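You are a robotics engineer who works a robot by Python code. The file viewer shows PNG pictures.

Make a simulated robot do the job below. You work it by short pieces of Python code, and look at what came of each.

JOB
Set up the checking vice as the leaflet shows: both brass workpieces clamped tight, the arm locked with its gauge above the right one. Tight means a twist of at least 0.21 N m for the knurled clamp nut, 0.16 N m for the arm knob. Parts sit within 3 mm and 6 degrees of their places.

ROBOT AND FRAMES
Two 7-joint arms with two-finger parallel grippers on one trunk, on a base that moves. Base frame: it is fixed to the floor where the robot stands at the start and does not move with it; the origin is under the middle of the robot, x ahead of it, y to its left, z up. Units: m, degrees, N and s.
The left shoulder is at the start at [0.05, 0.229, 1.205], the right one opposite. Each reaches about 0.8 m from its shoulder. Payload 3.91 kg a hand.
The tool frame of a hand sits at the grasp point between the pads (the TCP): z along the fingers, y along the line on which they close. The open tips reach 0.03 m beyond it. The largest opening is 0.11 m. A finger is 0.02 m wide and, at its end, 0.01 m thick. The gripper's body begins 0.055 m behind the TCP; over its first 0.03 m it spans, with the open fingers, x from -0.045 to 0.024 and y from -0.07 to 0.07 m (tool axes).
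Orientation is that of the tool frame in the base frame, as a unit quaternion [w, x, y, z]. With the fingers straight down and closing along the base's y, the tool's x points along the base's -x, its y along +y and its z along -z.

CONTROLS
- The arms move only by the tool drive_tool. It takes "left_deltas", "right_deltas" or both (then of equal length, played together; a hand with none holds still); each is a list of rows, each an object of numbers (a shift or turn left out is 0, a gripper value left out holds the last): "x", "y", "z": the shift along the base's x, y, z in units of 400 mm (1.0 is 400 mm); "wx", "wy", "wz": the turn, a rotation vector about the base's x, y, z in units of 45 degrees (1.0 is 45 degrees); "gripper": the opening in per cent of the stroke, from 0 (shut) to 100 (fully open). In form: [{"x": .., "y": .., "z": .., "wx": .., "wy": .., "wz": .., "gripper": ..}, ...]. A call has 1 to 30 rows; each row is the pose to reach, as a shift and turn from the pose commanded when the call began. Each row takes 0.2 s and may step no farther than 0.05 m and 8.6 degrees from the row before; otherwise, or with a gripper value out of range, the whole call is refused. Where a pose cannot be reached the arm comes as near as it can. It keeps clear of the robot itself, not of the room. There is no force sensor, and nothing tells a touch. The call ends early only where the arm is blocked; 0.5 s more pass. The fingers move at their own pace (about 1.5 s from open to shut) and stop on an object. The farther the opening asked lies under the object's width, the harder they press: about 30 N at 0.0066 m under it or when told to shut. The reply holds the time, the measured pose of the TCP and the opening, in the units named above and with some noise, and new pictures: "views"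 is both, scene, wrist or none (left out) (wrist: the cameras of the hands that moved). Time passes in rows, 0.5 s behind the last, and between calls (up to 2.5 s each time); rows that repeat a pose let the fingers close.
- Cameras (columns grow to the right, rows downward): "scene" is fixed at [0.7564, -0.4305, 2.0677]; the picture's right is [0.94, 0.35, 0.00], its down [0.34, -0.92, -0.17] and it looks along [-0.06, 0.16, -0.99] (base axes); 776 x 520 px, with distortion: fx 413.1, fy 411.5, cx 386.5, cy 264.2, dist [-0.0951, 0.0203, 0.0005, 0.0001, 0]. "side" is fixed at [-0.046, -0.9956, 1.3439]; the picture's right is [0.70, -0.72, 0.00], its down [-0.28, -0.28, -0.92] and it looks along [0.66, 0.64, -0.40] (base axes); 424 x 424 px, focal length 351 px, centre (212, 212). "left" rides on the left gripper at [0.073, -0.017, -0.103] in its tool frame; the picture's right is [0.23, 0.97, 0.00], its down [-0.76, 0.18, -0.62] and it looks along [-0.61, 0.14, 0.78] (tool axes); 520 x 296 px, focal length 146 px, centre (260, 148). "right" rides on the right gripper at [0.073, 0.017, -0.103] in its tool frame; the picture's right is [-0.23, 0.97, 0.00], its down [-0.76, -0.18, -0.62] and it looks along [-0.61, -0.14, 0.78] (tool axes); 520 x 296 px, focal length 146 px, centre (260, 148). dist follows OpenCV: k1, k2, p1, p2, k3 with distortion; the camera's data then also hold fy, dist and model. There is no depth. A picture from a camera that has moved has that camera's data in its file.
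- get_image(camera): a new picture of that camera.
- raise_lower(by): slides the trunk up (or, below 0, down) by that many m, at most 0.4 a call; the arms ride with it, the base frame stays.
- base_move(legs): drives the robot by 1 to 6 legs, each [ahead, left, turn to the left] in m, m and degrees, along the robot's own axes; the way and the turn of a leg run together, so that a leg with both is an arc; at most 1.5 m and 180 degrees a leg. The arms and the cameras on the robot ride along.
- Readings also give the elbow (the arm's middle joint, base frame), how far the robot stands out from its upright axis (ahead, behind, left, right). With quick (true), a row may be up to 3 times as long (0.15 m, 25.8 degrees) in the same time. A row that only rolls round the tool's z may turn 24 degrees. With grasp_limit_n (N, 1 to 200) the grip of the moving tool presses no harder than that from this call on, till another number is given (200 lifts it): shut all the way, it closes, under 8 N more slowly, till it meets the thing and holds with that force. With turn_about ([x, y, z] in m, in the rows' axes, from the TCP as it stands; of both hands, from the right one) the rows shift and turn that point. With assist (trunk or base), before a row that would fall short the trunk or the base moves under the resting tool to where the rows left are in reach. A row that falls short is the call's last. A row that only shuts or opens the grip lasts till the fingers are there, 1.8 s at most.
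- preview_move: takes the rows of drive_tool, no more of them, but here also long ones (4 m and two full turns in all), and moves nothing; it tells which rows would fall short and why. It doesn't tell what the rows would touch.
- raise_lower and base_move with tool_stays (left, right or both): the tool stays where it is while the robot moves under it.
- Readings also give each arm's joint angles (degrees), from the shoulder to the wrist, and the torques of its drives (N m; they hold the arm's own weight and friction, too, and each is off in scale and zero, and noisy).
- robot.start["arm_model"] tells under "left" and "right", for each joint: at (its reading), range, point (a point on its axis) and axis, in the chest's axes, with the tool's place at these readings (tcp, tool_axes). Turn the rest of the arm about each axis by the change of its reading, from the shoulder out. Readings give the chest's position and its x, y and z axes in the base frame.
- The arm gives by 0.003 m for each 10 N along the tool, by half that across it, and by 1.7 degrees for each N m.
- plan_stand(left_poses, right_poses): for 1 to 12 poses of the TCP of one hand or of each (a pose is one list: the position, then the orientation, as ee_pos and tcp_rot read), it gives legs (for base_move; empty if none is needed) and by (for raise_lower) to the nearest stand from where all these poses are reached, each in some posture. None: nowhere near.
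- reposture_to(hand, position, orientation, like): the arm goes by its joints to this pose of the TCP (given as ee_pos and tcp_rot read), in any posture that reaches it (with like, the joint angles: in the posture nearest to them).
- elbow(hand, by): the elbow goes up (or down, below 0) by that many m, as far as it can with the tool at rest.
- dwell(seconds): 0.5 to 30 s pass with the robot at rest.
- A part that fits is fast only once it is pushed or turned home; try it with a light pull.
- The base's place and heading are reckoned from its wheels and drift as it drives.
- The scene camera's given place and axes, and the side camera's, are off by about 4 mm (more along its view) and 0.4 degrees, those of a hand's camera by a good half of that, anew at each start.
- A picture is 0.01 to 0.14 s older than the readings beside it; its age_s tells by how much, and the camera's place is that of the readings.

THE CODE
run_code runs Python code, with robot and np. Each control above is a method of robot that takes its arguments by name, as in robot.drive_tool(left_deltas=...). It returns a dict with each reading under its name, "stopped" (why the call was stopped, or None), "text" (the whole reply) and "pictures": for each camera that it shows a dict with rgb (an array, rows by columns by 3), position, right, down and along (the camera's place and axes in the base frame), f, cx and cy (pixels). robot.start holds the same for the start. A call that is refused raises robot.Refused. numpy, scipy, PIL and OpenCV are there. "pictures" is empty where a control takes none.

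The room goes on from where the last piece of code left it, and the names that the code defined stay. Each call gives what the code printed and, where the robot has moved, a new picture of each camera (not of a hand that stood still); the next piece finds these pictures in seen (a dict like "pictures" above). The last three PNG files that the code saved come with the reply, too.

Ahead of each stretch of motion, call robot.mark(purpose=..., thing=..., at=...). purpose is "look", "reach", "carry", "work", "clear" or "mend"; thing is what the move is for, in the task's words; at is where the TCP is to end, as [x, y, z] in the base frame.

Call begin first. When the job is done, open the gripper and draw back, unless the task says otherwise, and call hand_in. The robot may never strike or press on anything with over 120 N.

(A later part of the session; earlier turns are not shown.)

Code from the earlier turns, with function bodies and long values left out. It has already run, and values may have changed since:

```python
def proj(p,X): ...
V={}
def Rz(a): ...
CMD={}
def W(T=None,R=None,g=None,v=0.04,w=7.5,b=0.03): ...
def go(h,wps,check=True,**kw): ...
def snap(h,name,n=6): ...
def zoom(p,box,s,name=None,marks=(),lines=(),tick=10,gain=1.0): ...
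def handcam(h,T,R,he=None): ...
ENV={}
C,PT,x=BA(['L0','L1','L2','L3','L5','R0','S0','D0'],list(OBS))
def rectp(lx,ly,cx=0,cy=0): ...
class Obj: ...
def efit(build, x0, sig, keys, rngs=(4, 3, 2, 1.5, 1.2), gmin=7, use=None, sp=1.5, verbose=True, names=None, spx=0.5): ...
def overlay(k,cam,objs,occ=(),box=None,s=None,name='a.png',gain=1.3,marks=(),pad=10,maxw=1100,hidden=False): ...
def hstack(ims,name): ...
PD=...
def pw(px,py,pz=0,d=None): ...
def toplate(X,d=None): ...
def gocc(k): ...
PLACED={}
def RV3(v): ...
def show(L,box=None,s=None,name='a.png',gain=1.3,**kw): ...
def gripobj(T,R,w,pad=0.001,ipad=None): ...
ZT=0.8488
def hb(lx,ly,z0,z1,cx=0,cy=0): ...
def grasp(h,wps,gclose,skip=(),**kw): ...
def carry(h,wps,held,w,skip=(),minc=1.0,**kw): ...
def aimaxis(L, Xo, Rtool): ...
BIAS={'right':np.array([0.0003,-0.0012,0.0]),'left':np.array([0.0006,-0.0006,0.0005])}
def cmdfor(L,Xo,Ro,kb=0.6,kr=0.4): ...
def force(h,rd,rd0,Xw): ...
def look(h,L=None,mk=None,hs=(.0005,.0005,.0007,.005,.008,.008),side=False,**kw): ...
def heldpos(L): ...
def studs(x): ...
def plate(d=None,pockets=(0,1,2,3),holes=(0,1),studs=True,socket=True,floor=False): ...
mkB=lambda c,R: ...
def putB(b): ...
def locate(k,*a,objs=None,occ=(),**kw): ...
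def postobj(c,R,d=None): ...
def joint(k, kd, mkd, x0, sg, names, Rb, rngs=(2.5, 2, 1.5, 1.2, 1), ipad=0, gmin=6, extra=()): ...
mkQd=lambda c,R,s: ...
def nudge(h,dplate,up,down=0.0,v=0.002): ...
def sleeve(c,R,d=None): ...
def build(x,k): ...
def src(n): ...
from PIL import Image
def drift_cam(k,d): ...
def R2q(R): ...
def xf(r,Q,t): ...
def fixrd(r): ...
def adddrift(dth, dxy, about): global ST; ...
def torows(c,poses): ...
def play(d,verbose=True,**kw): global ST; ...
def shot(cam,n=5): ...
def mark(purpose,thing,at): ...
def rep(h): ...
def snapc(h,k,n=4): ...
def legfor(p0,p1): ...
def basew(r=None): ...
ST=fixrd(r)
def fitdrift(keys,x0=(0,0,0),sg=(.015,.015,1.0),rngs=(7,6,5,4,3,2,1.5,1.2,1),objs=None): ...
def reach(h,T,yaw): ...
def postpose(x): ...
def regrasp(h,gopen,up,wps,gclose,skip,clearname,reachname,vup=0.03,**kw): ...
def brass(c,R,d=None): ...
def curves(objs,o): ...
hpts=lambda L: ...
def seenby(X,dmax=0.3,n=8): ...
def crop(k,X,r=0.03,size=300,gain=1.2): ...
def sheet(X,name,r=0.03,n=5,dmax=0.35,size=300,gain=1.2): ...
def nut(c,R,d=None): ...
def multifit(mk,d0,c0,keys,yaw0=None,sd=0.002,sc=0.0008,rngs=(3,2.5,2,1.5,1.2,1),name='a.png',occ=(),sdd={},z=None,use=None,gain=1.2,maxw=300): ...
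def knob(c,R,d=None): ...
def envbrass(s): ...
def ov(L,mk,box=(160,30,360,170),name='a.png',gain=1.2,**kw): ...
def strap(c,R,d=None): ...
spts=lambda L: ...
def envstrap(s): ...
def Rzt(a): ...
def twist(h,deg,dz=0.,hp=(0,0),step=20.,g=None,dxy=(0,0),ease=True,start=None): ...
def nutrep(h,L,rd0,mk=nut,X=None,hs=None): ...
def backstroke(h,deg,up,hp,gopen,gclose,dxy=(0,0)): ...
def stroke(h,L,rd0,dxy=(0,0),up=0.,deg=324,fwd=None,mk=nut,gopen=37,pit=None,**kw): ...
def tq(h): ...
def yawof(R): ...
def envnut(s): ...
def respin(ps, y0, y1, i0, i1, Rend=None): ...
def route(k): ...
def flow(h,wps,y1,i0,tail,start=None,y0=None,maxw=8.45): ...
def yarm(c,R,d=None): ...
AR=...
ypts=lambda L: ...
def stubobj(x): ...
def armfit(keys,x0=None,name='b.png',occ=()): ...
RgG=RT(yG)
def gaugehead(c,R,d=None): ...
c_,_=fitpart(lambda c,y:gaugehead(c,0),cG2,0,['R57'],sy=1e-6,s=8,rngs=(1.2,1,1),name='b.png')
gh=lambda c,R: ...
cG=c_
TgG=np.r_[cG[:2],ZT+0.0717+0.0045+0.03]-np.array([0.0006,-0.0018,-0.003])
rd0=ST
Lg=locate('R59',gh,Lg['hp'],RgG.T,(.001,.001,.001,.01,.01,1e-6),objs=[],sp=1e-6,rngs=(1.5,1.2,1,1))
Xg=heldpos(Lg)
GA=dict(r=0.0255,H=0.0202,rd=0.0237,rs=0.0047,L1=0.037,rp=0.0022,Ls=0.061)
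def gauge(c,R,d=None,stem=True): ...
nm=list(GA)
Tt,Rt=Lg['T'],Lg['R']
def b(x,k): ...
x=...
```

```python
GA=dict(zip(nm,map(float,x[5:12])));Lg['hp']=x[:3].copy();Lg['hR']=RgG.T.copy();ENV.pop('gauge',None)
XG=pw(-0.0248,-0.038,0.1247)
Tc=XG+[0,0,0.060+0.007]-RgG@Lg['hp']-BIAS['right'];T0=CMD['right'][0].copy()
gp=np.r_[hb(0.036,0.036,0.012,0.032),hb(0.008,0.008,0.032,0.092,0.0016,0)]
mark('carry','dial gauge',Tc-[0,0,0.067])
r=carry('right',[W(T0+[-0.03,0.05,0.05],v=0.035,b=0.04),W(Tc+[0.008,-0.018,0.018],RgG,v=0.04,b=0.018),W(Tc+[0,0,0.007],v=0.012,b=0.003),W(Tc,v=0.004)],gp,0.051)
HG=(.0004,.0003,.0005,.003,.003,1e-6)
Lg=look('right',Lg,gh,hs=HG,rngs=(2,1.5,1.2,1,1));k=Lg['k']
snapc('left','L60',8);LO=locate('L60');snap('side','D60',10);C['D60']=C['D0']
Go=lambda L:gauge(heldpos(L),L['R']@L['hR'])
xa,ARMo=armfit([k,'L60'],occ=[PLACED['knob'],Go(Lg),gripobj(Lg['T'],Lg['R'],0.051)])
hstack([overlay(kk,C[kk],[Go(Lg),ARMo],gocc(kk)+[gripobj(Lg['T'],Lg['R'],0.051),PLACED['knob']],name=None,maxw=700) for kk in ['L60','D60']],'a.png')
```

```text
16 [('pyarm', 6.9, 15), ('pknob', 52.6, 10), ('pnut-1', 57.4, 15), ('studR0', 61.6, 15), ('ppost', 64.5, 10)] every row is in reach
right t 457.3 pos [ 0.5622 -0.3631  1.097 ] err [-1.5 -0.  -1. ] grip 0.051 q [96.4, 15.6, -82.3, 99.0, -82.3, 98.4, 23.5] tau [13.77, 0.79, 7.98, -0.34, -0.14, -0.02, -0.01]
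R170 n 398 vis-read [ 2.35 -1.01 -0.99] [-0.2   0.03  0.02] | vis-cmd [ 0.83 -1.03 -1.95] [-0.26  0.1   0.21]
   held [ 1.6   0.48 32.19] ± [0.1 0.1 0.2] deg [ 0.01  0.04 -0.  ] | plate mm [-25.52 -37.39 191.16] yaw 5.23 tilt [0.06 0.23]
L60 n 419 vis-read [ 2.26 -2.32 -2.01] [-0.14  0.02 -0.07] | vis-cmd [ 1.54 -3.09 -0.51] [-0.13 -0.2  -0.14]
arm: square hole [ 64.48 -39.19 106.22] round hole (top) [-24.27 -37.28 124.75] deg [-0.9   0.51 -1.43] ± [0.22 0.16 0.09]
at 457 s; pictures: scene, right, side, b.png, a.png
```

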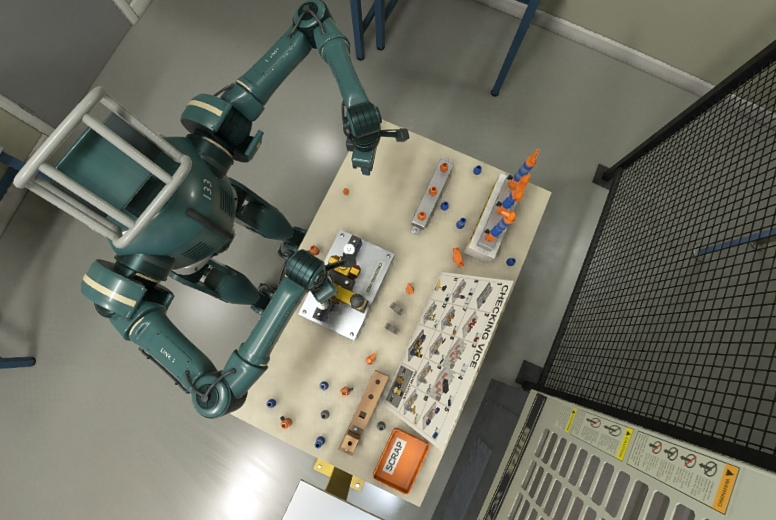

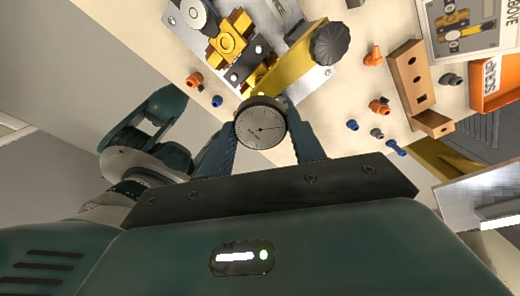

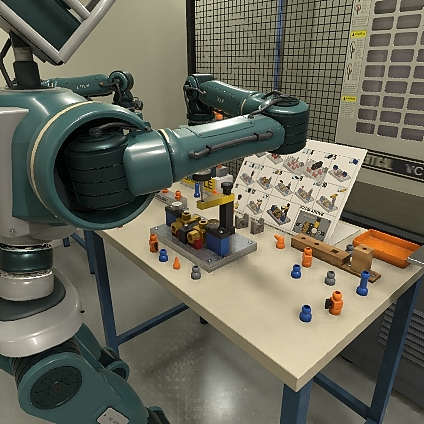

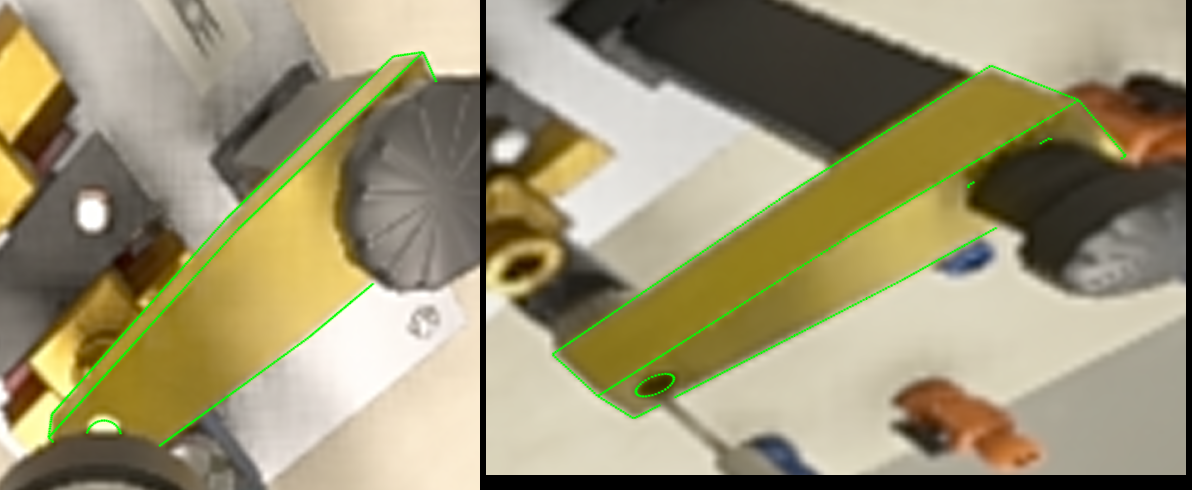

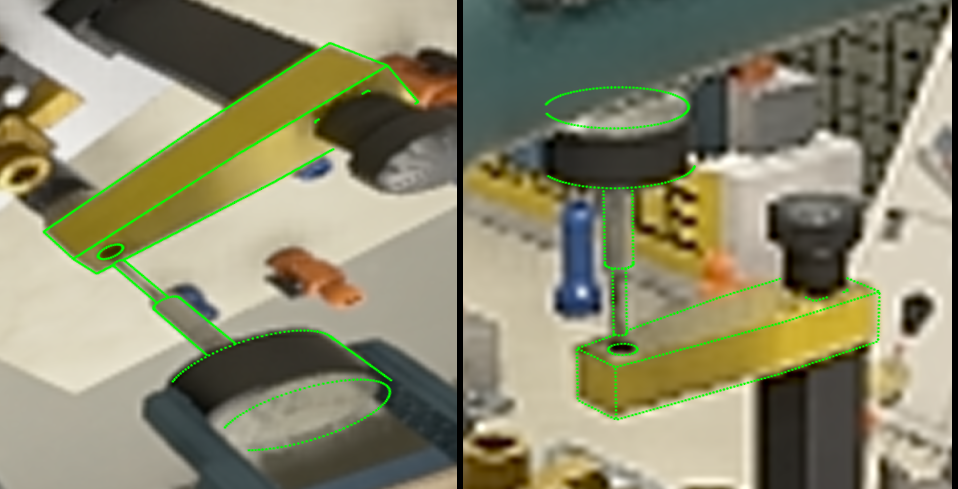

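```python
rd0=ST;Xo=pw(-0.0245,-0.0376,0.1247+0.035);Ro=aimaxis(Lg,Xo,Lg['R']);Tc,Rc=cmdfor(Lg,Xo,Ro,kb=0.7,kr=0.7)
go('right',[W(Tc+[0,0,0.026],Rc,v=0.004,b=0.001),W(Tc+[0,0,0.003],v=0.006,b=0.001),W(Tc-[0,0,0.005],v=0.0025)],check=False)
Lg=look('right',Lg,gh,hs=HG,rngs=(2,1.5,1.2,1,1));k=Lg['k'];print('depth',(Xo[2]-heldpos(Lg)[2])*1e3,force('right',ST,rd0,Xo)[0].round(1))
snapc('left','L61',8);LO=locate('L61');snap('side','D61',10);C['D61']=C['D0']
xa,ARMo=armfit([k,'L61'],occ=[PLACED['knob'],Go(Lg),gripobj(Lg['T'],Lg['R'],0.051)],name=None)
hstack([overlay(kk,C[kk],[Go(Lg),ARMo],gocc(kk)+[gripobj(Lg['T'],Lg['R'],0.051),PLACED['knob']],name=None,maxw=700) for kk in ['L61','D61']],'a.png')
```

```text
right t 459.8 pos [ 0.5646 -0.365   1.0602] err [ 0.1 -1.8 -1.3] grip 0.051 q [93.0, 16.3, -85.0, 100.5, -86.4, 95.0, 23.6] tau [13.76, 0.1, 7.91, -0.34, -0.21, 0.0, 0.0]
R171 n 419 vis-read [ 1.68 -0.03 -0.42] [-0.21  0.03 -0.01] | vis-cmd [ 1.77 -1.83 -1.68] [-0.15 -0.24  0.09]
   held [ 1.54  0.48 32.39] ± [0.1 0.1 0.2] deg [-0.02  0.04  0.  ] | plate mm [-23.51 -38.12 154.74] yaw 5.18 tilt [-0.34 -0.09]
depth 4.9639664385028315 [-0.2 -0.   0.3]
L61 n 422 vis-read [ 2.28 -2.36 -1.99] [-0.14  0.03 -0.07] | vis-cmd [ 1.55 -3.04 -0.49] [-0.13 -0.2  -0.14]
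arm: square hole [ 64.08 -39.19 105.86] round hole (top) [-24.58 -38.59 124.86] deg [-0.97  0.19 -0.6 ] ± [0.19 0.16 0.1 ]
at 460 s; pictures: scene, right, side, a.png
```

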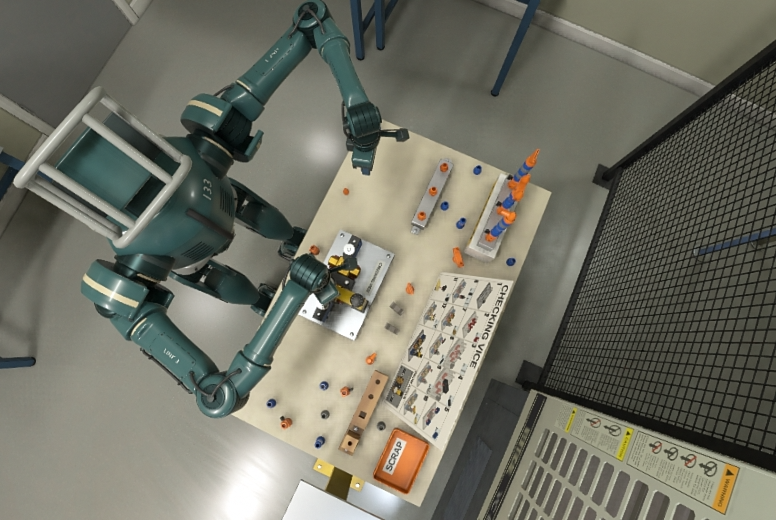

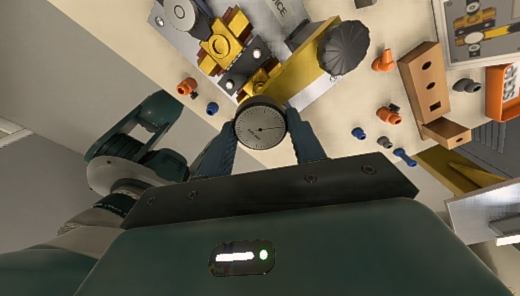

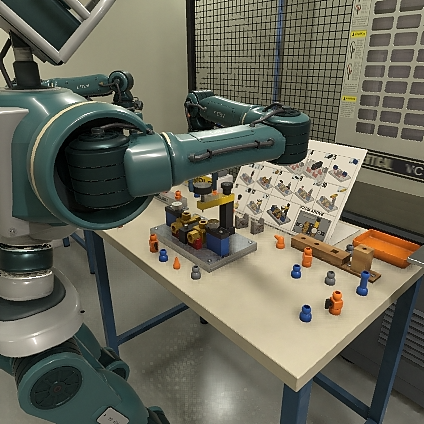

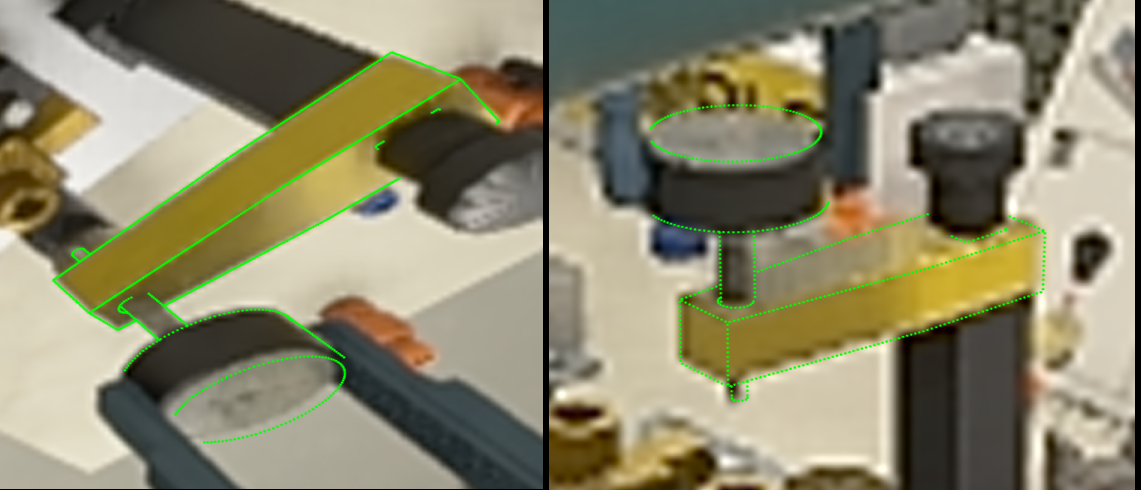

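```python
T1=CMD['right'][0]+Rz(PD['yaw'])@[-0.0005,-0.0004,0];e=toplate(heldpos(Lg))
go('right',[W(T1-[0,0,0.024],v=0.005,b=0.001),W(T1-[0,0,e[2]-0.125+0.0018],v=0.0025)],check=False)
Lg=look('right',Lg,gh,hs=HG,rngs=(2,1.5,1.2,1,1));k=Lg['k'];print(force('right',ST,rd0,Xo)[0].round(1))
snapc('left','L62',8);LO=locate('L62');snap('side','D62',10);C['D62']=C['D0']
xa,ARMo=armfit([k,'L62'],occ=[PLACED['knob'],Go(Lg),gripobj(Lg['T'],Lg['R'],0.051)],name=None)
hstack([overlay(kk,C[kk],[Go(Lg),ARMo],gocc(kk)+[gripobj(Lg['T'],Lg['R'],0.051),PLACED['knob']],name=None,maxw=700) for kk in ['L62','D62']],'a.png')
zoom(V['D62'],(160,170,260,260),10,'b.png',gain=1.4);
```

```text
right t 461.8 pos [ 0.5619 -0.365   1.0339] err [-2.1 -1.4  4. ] grip 0.051 q [90.4, 16.6, -87.2, 101.5, -89.6, 92.6, 24.0] tau [10.93, 0.15, 5.19, -0.47, -0.7, -0.21, 0.02]
R172 n 418 vis-read [ 2.19 -0.44 -1.51] [-0.21  0.03 -0.09] | vis-cmd [ 0.12 -1.82  2.47] [-0.21 -0.46  0.12]
   held [ 1.55  0.5  32.43] ± [0.1 0.1 0.2] deg [-0.02  0.02  0.  ] | plate mm [-25.52 -38.68 127.31] yaw 5.21 tilt [-0.59 -0.06]
[-3.1 -0.8  9.6]
L62 n 421 vis-read [ 2.63 -2.16  0.15] [-0.15  0.02 -0.04] | vis-cmd [ 0.81 -3.15 -0.15] [-0.11 -0.27 -0.17]
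arm: square hole [ 62.68 -39.09 106.4 ] round hole (top) [-26.7 -38.8 121.7] deg [-1.04  2.58 -0.39] ± [0.17 0.21 0.1 ]
at 462 s; pictures: scene, right, side, a.png, b.png
```

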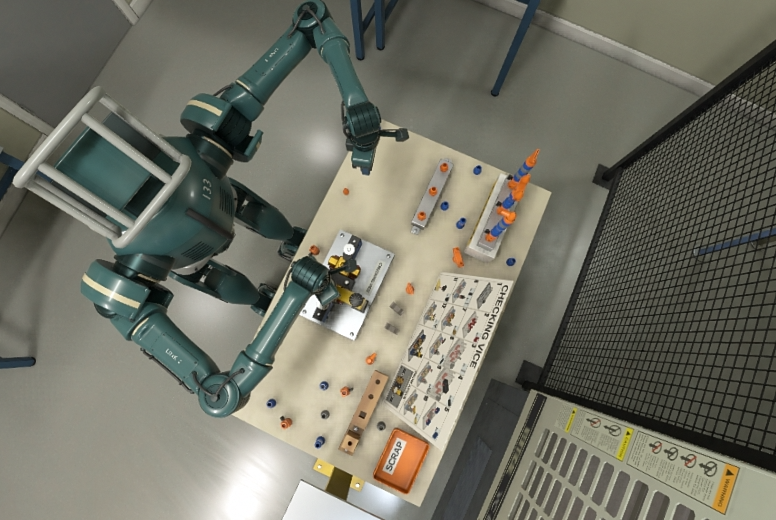

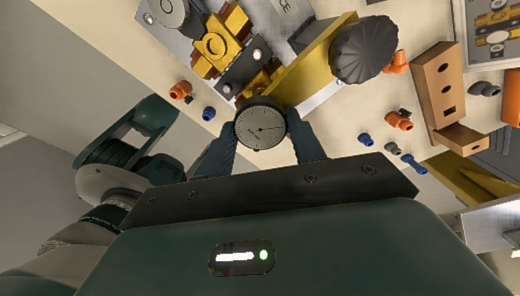

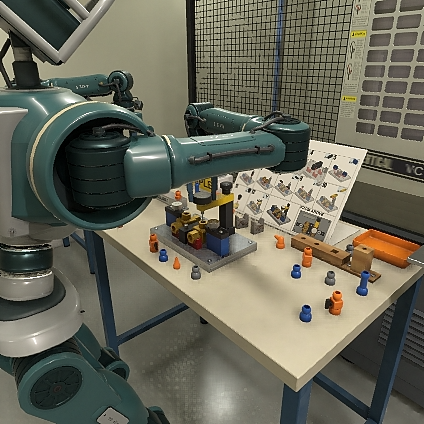

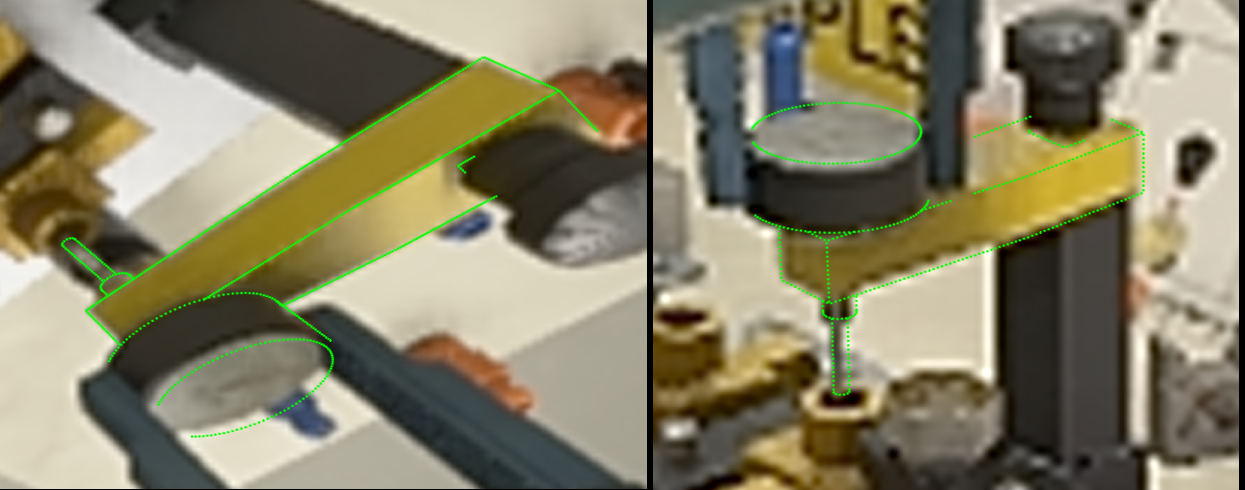

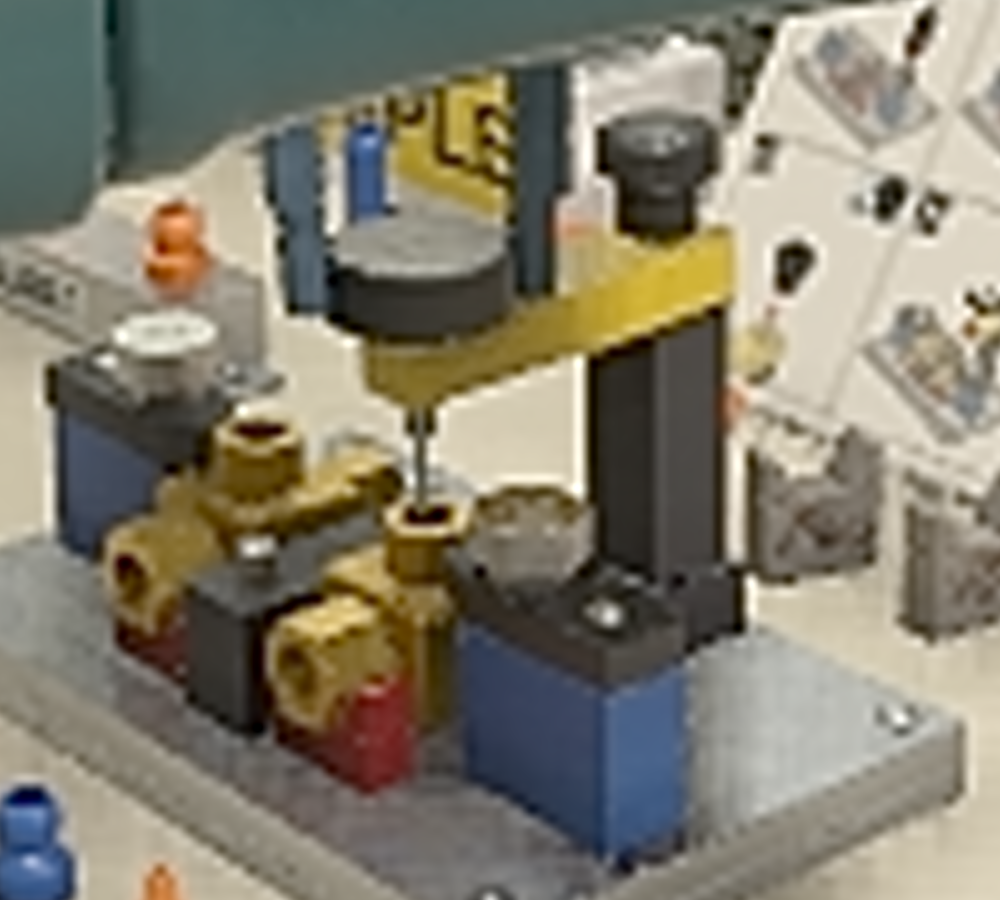

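```python
def standobj(x): 
    o=Obj([x[0],x[1],ZT],x[2]);o.prism(rectp(x[3],x[3]),0.008,x[4],e='tv');o.bore(0,0,x[5],0.02,x[4]);return o
def b(x,k): return C[k],[standobj(x)],gocc(k)+([Go(Lg)] if k==Lg['k'] else [])
kk=['D62','R170','R171','R172']
for z0 in (0.066,0.0717):
    x=efit(b,[0.7606,-0.7357,-5,0.034,z0,0.005],[.002,.002,3,.002,.003,.0005],kk,rngs=(2,1.5,1.2,1),names='x y yaw a H r'.split(),sp=0.7)
hstack([overlay(k,*b(x,k),name=None,maxw=400) for k in kk],'a.png')
zoom(V['D62'],(275,190,335,240),16,'b.png',gain=1.0);
```

```text
fit {'D62': (161, 0.28), 'R170': (222, 0.21), 'R171': (253, 0.18), 'R172': (281, 0.18)}
  x 0.76103±6.7e-05, y -0.73526±0.00014, yaw -5.3338±0.19, a 0.035652±8e-05, H 0.070557±9.4e-05, r 0.0050709±0.00014
fit {'D62': (161, 0.28), 'R170': (221, 0.21), 'R171': (253, 0.18), 'R172': (282, 0.18)}
  x 0.76103±6.7e-05, y -0.73525±0.00014, yaw -5.3303±0.19, a 0.035654±8e-05, H 0.070569±9.3e-05, r 0.0050793±0.00014
at 462 s; pictures: a.png, b.png
```

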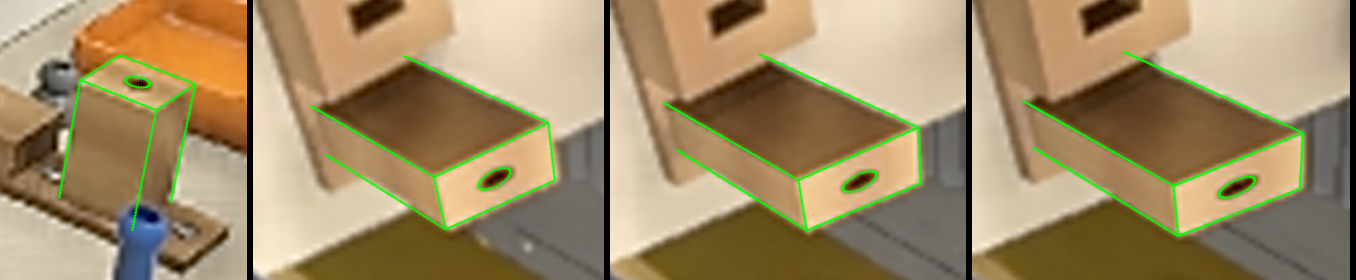

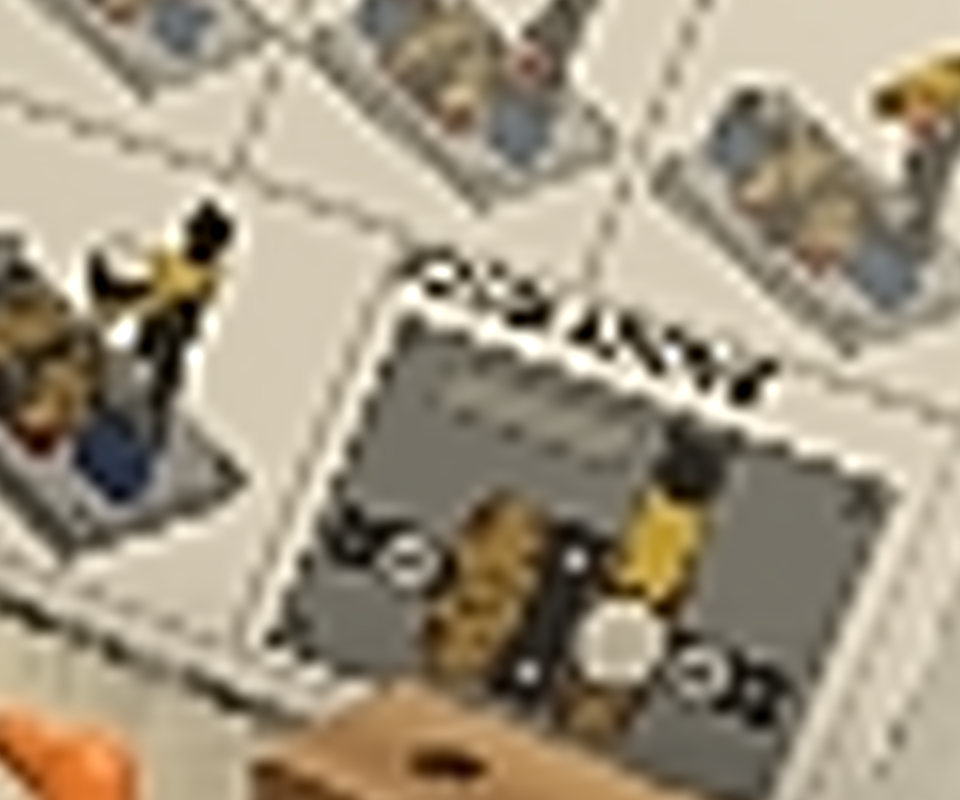

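```python
def gcheck(n):
    global Lg,xa,ARMo
    Lg=look('right',Lg,gh,hs=HG,rngs=(2,1.5,1.2,1,1));k=Lg['k'];print('F',force('right',ST,rd0,Xo)[0].round(1))
    snapc('left','L%d'%n,8);locate('L%d'%n,verbose=False);snap('side','D%d'%n,10);C['D%d'%n]=C['D0']
    xa,ARMo=armfit([k,'L%d'%n,'D%d'%n],occ=[PLACED['knob'],Go(Lg),gripobj(Lg['T'],Lg['R'],0.051)],name=None)
    hstack([overlay(kk,C[kk],[Go(Lg),ARMo],gocc(kk)+[gripobj(Lg['T'],Lg['R'],0.051),PLACED['knob']],name=None,maxw=700) for kk in ['L%d'%n,'D%d'%n]],'a.png')
    print('gap mm',(heldpos(Lg)[2]-ARMo.w([AR['p'],0,AR['H']])[2])*1e3)
mark('work','dial gauge',CMD['right'][0]+[0,0,0.002])
go('right',[W(CMD['right'][0]+[0,0,0.0042],v=0.002)],check=False);gcheck(63)
```

```text
right t 462.7 pos [ 0.5635 -0.3635  1.0325] err [-0.5  0.  -1.6] grip 0.051 q [90.5, 16.6, -87.1, 101.3, -89.3, 92.7, 23.9] tau [14.0, -0.22, 7.57, -0.61, -0.1, 0.18, -0.11]
R173 n 414 vis-read [ 1.36 -1.78  0.49] [-0.19  0.04 -0.09] | vis-cmd [ 0.86 -1.73 -1.13] [-0.21 -0.37  0.07]
   held [ 1.53  0.49 32.45] ± [0.1 0.1 0.2] deg [-0.01  0.02  0.  ] | plate mm [-24.84 -38.55 127.89] yaw 5.16 tilt [-0.52 -0.06]
F [0.5 0.7 0.2]
arm: square hole [ 63.26 -39.08 106.73] round hole (top) [-26.07 -38.56 122.33] deg [-0.85  2.38 -0.5 ] ± [0.17 0.18 0.09]
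gap mm 5.553620291821604
at 463 s; pictures: scene, side, a.png
```

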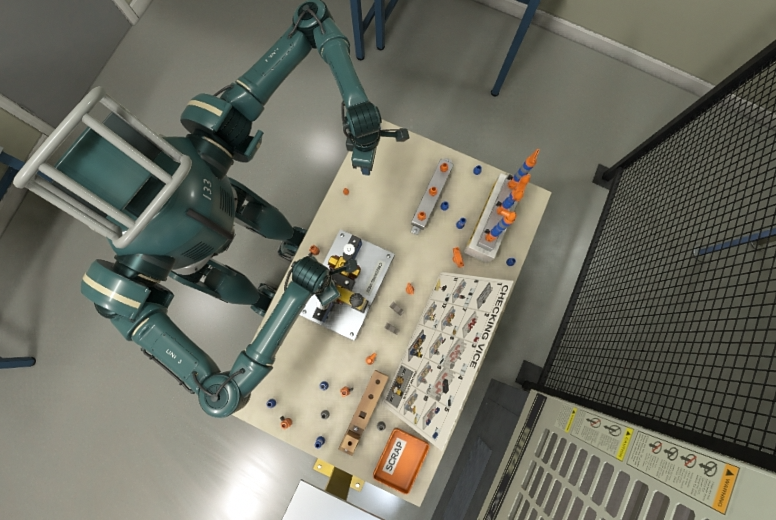

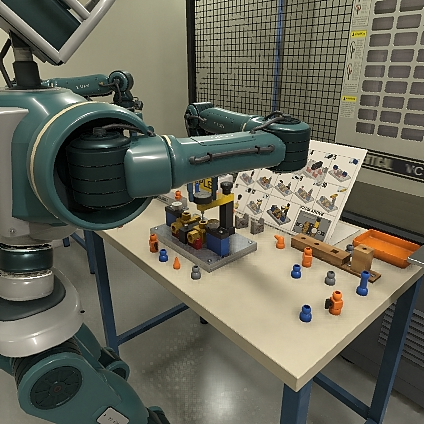

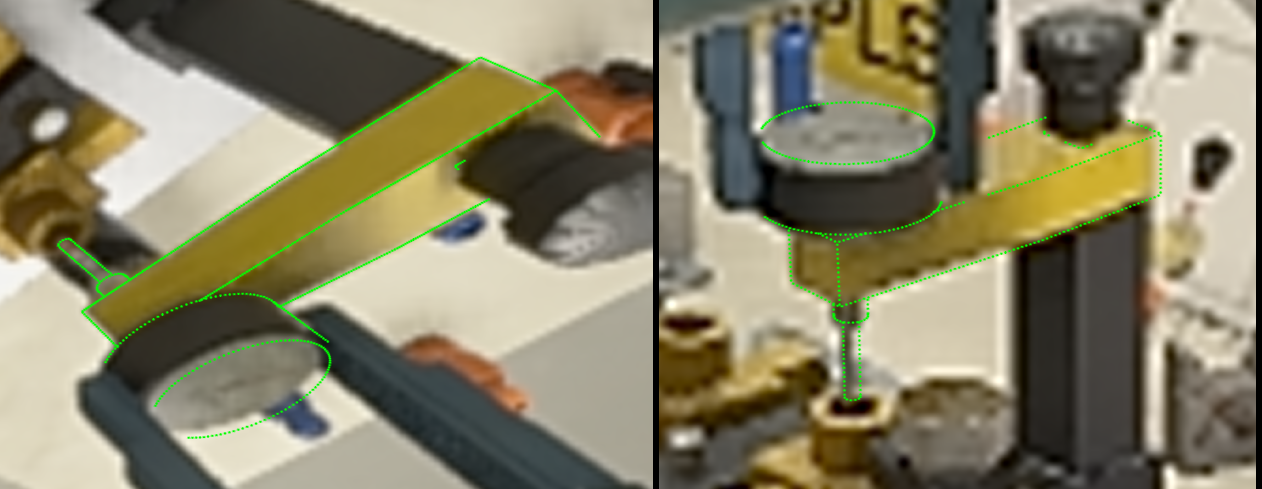

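```python
def blend(k1,k2,box,s):
    a=zoom(V[k1],box,s,None,gain=1.3).astype(float).mean(2);b_=zoom(V[k2],box,s,None,gain=1.3).astype(float).mean(2);return np.dstack([a,b_,b_]).astype(np.uint8)
box=(395,125,505,200)
hstack([zoom(V['L57'],box,7,None,gain=1.3),zoom(V['L63'],box,7,None,gain=1.3)],'a.png')
Image.fromarray(blend('L57','L63',box,11)).save('b.png')
box=(180,175,245,235);hstack([zoom(V['D61'],box,11,None,gain=1.4),zoom(V['D63'],box,11,None,gain=1.4)],'c.png')
```

```text
at 463 s; pictures: a.png, b.png, c.png
```

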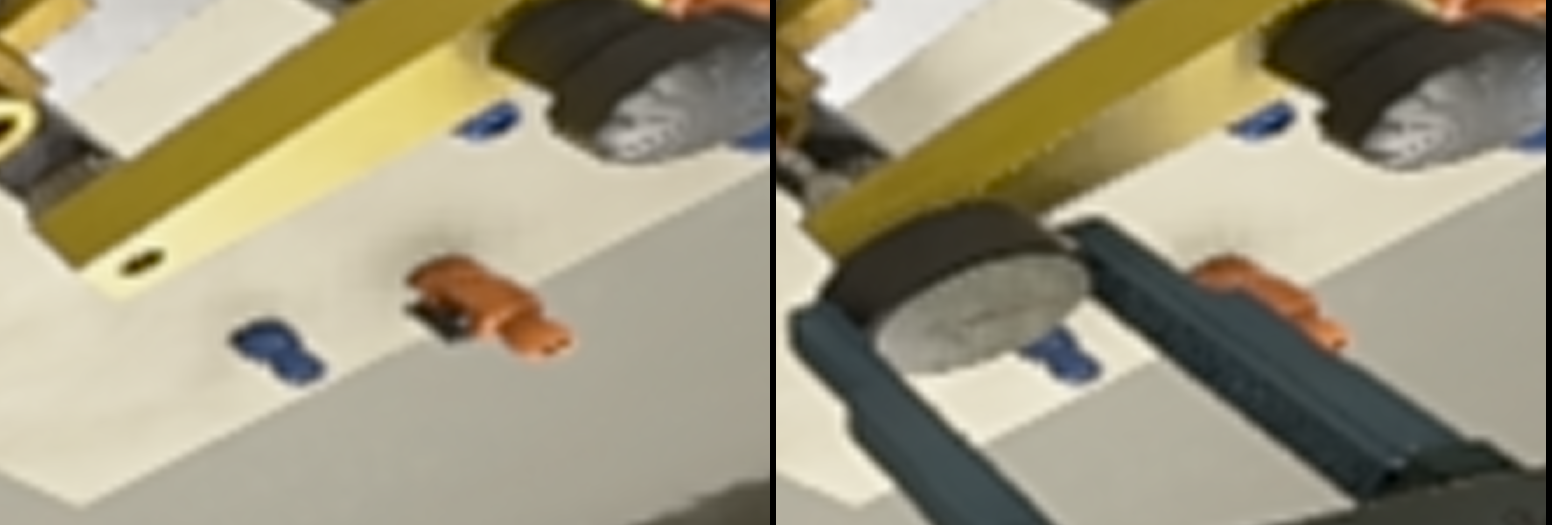

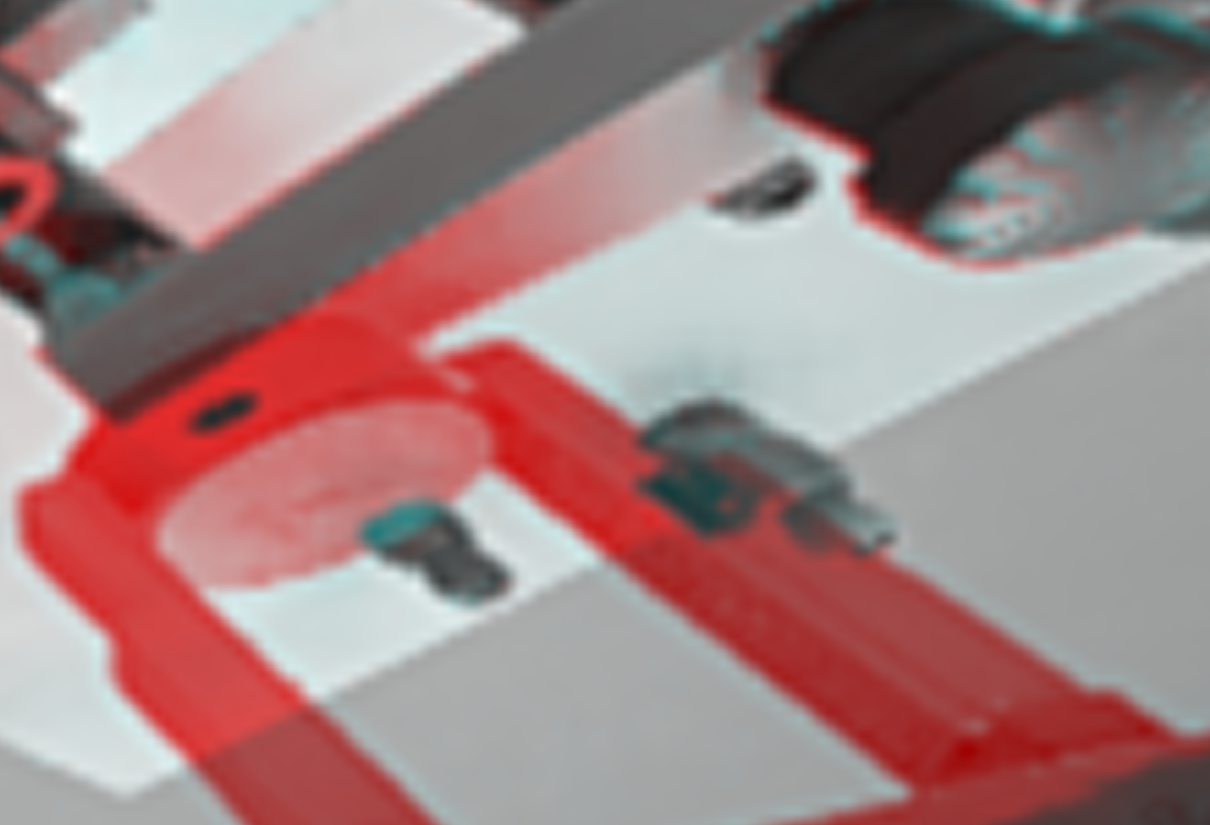

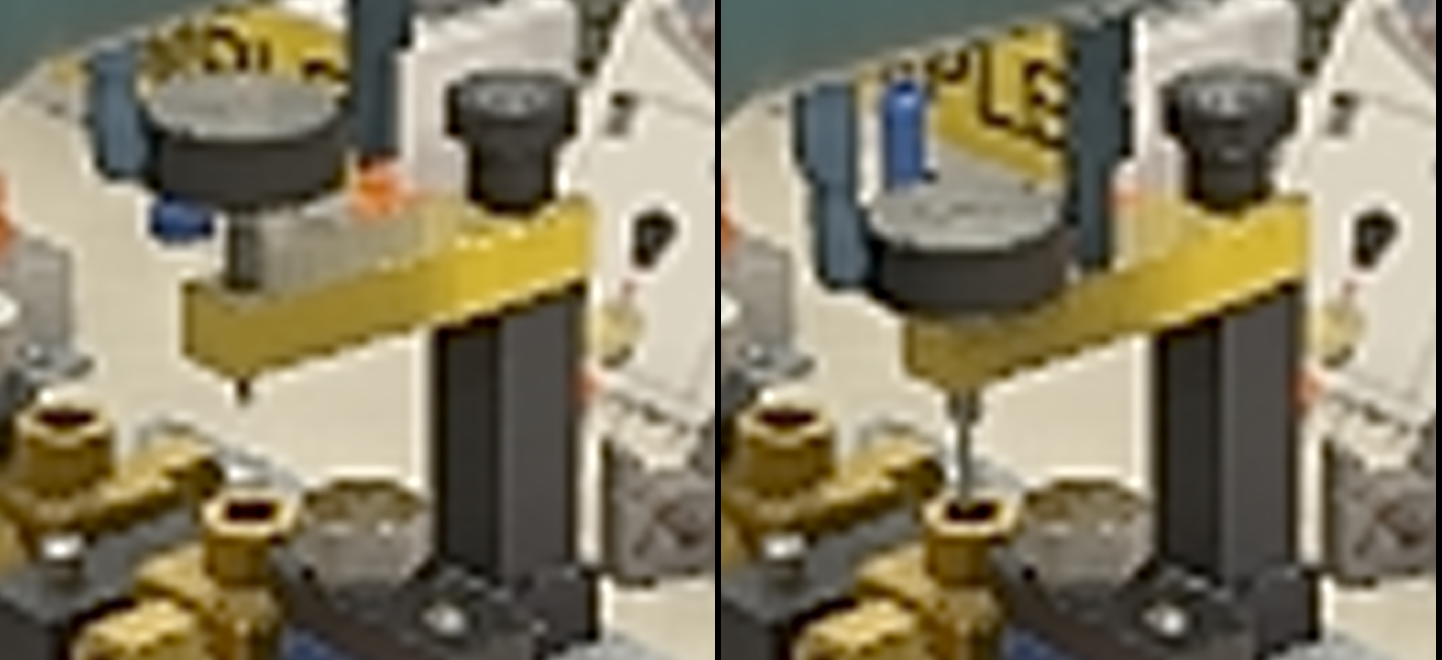

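```python
mark('mend','dial gauge',CMD['right'][0]+[0,0,0.004])
go('right',[W(CMD['right'][0]+Rz(PD['yaw'])@[0.0002,0,0.0042],v=0.0015)],check=False);gcheck(64)
```

```text
right t 463.9 pos [ 0.5627 -0.364   1.0374] err [-1.5 -0.4 -0.9] grip 0.051 q [90.8, 16.6, -86.8, 101.2, -88.9, 93.0, 23.8] tau [14.49, -0.5, 8.24, -0.41, -0.02, 0.14, -0.08]
R174 n 422 vis-read [ 2.48 -1.47 -0.6 ] [-0.18  0.04 -0.11] | vis-cmd [ 0.99 -1.82 -1.52] [-0.17 -0.32  0.05]
   held [ 1.5   0.44 32.5 ] ± [0.1 0.1 0.2] deg [ 0.01 -0.   -0.  ] | plate mm [-24.6  -38.6  131.65] yaw 5.14 tilt [-0.46 -0.1 ]
F [ 0.9  0.4 -1.7]
arm: square hole [ 63.72 -39.11 106.1 ] round hole (top) [-24.91 -38.47 125.31] deg [-0.88  0.07 -0.61] ± [0.17 0.16 0.09]
gap mm 6.347557258252756
at 464 s; pictures: scene, right, side, a.png
```

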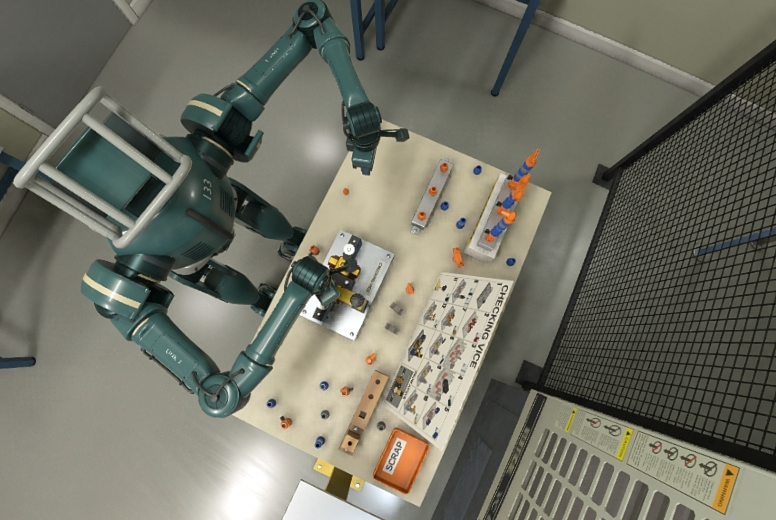

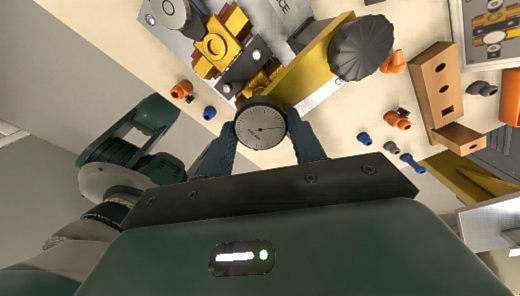

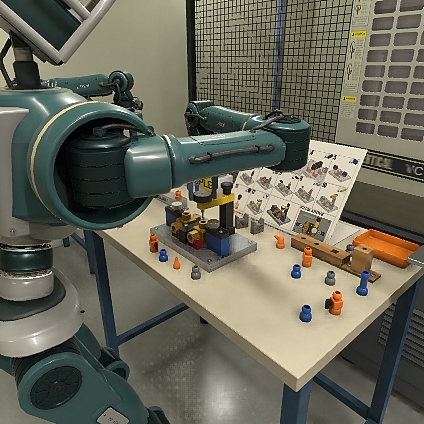

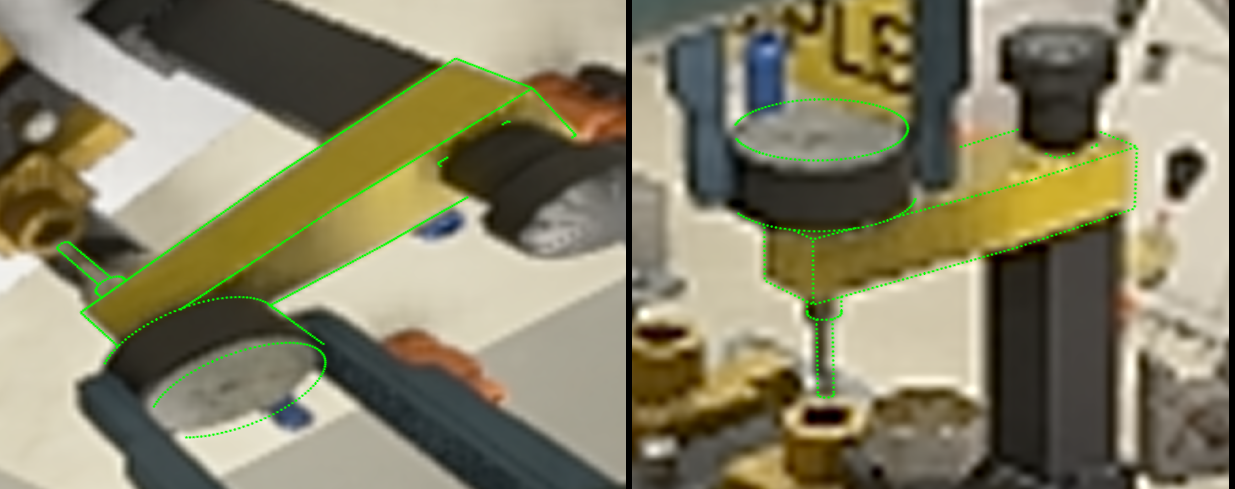

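```python
def knobfit(keys,occ):
    def b(x,k): return C[k],[knob(pw(0.0635+x[0],-0.039+x[1],0.1265+x[2]),Rz(PD['yaw'])@RV3(np.r_[x[3:5],0]))],gocc(k)+occ
    x=efit(b,np.zeros(5),[.002,.002,.002,.005,.01],keys,rngs=(2.5,2,1.5,1,1),verbose=False,sp=0.7);print(keys,'knob at',((x[:3]+[0.0635,-0.039,0.1265])*1e3).round(2),'±',(efit.sd[:3]*1e3).round(2),np.degrees(x[3:]).round(2));return x,b
def sleevefit(keys,occ):
    def b(x,k): return C[k],[sleeve(pw(0.0635+x[0],-0.039+x[1],0.0242),Rz(PD['yaw'])@RV3(x[2:5]))],gocc(k)+occ
    x=efit(b,np.zeros(5),[.001,.001,.01,.01,.03],keys,rngs=(2,1.5,1,1),verbose=False,sp=0.7);print('   sleeve',(x[:2]*1e3).round(2),np.degrees(x[2:]).round(2))
for ks in (['R170','L60','D60'],['R171','L61','D61'],['R172','L62','D62'],['R173','L63','D63'],['R174','L64','D64']):
    x,b=knobfit(ks,[]);sleevefit(ks,[ARMo,PLACED['knob'],PLACED['nut-1'],PLACED['strap-1'],PLACED['brass-1'],plate(pockets=[],holes=[])])
hstack([overlay(k,*b(x,k),name=None,maxw=500,gain=1.6) for k in ks],'a.png')
Image.fromarray(blend('D63','D64',(180,175,245,245),12)).save('b.png')
```

```text
['R170', 'L60', 'D60'] knob at [ 64.3  -39.12 126.86] ± [0.1  0.12 0.09] [-0.18  0.11]
   sleeve [0.1  0.35] [-0.27 -0.12 -0.79]
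['R171', 'L61', 'D61'] knob at [ 63.93 -38.81 126.79] ± [0.09 0.1  0.09] [-0.32  0.1 ]
   sleeve [0.13 0.08] [-0.46 -0.13 -0.96]
['R172', 'L62', 'D62'] knob at [ 61.95 -38.45 127.83] ± [0.08 0.09 0.08] [-0.39 -0.6 ]
   sleeve [0.03 0.09] [-0.7  -1.06 -0.61]
['R173', 'L63', 'D63'] knob at [ 62.86 -38.48 127.91] ± [0.08 0.09 0.08] [-0.35 -0.7 ]
   sleeve [0.07 0.1 ] [-0.41 -0.56 -0.77]
['R174', 'L64', 'D64'] knob at [ 64.   -38.62 126.89] ± [0.08 0.09 0.08] [-0.38 -0.09]
   sleeve [0.09 0.16] [-0.37 -0.26 -0.93]
at 464 s; pictures: a.png, b.png
```

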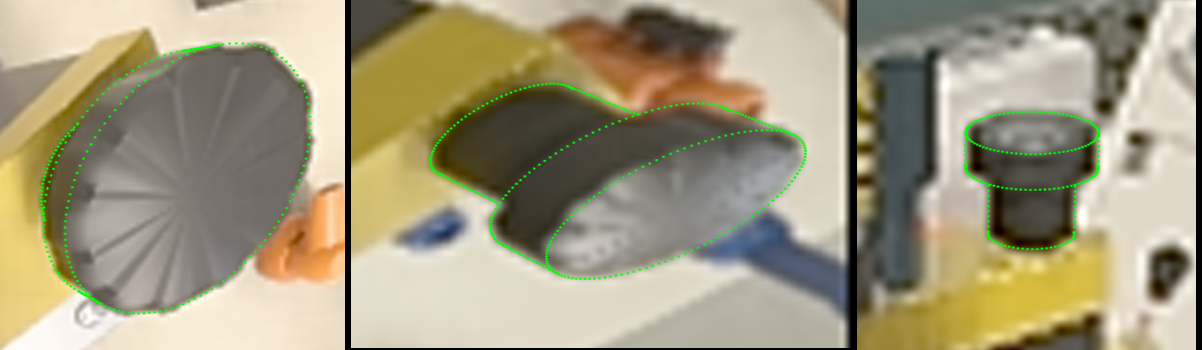

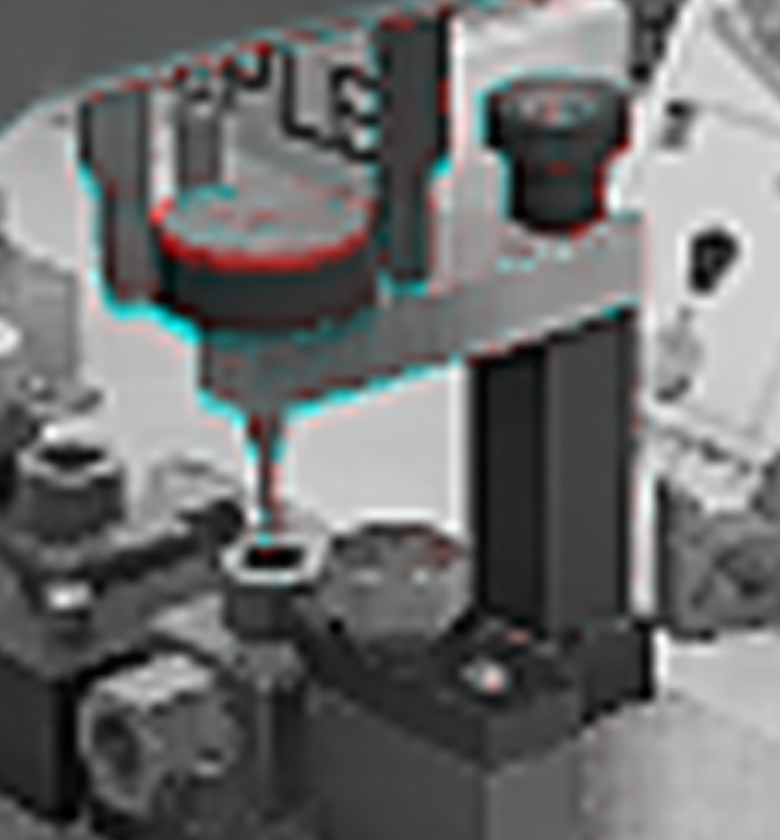

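```python
mark('carry','dial gauge',CMD['right'][0]-[0,0,0.006])
go('right',[W(CMD['right'][0]+Rz(PD['yaw'])@[-0.0002,0,-0.004],v=0.001)],check=False);gcheck(65)
x,b=knobfit([Lg['k'],'L65','D65'],[])
```

```text
right t 465.2 pos [ 0.5645 -0.3656  1.0347] err [ 0.5 -2.   0.4] grip 0.051 q [90.5, 16.7, -87.0, 101.5, -89.2, 92.7, 23.9] tau [13.46, 0.29, 7.24, -0.04, -0.12, 0.13, -0.04]
R175 n 416 vis-read [-0.18  0.04 -0.99] [-0.18  0.04 -0.01] | vis-cmd [ 0.35 -2.   -0.61] [-0.16 -0.35  0.09]
   held [ 1.51  0.5  32.47] ± [0.1 0.1 0.2] deg [-0.01  0.    0.  ] | plate mm [-25.35 -38.85 128.59] yaw 5.18 tilt [-0.49 -0.11]
F [0.4 0.5 1.5]
arm: square hole [ 63.07 -39.15 106.33] round hole (top) [-25.97 -38.62 123.52] deg [-0.88  1.36 -0.52] ± [0.17 0.18 0.09]
gap mm 5.063814872279693
['R175', 'L65', 'D65'] knob at [ 62.74 -38.56 127.45] ± [0.08 0.09 0.08] [-0.34 -0.45]
at 465 s; pictures: scene, right, side, a.png
```

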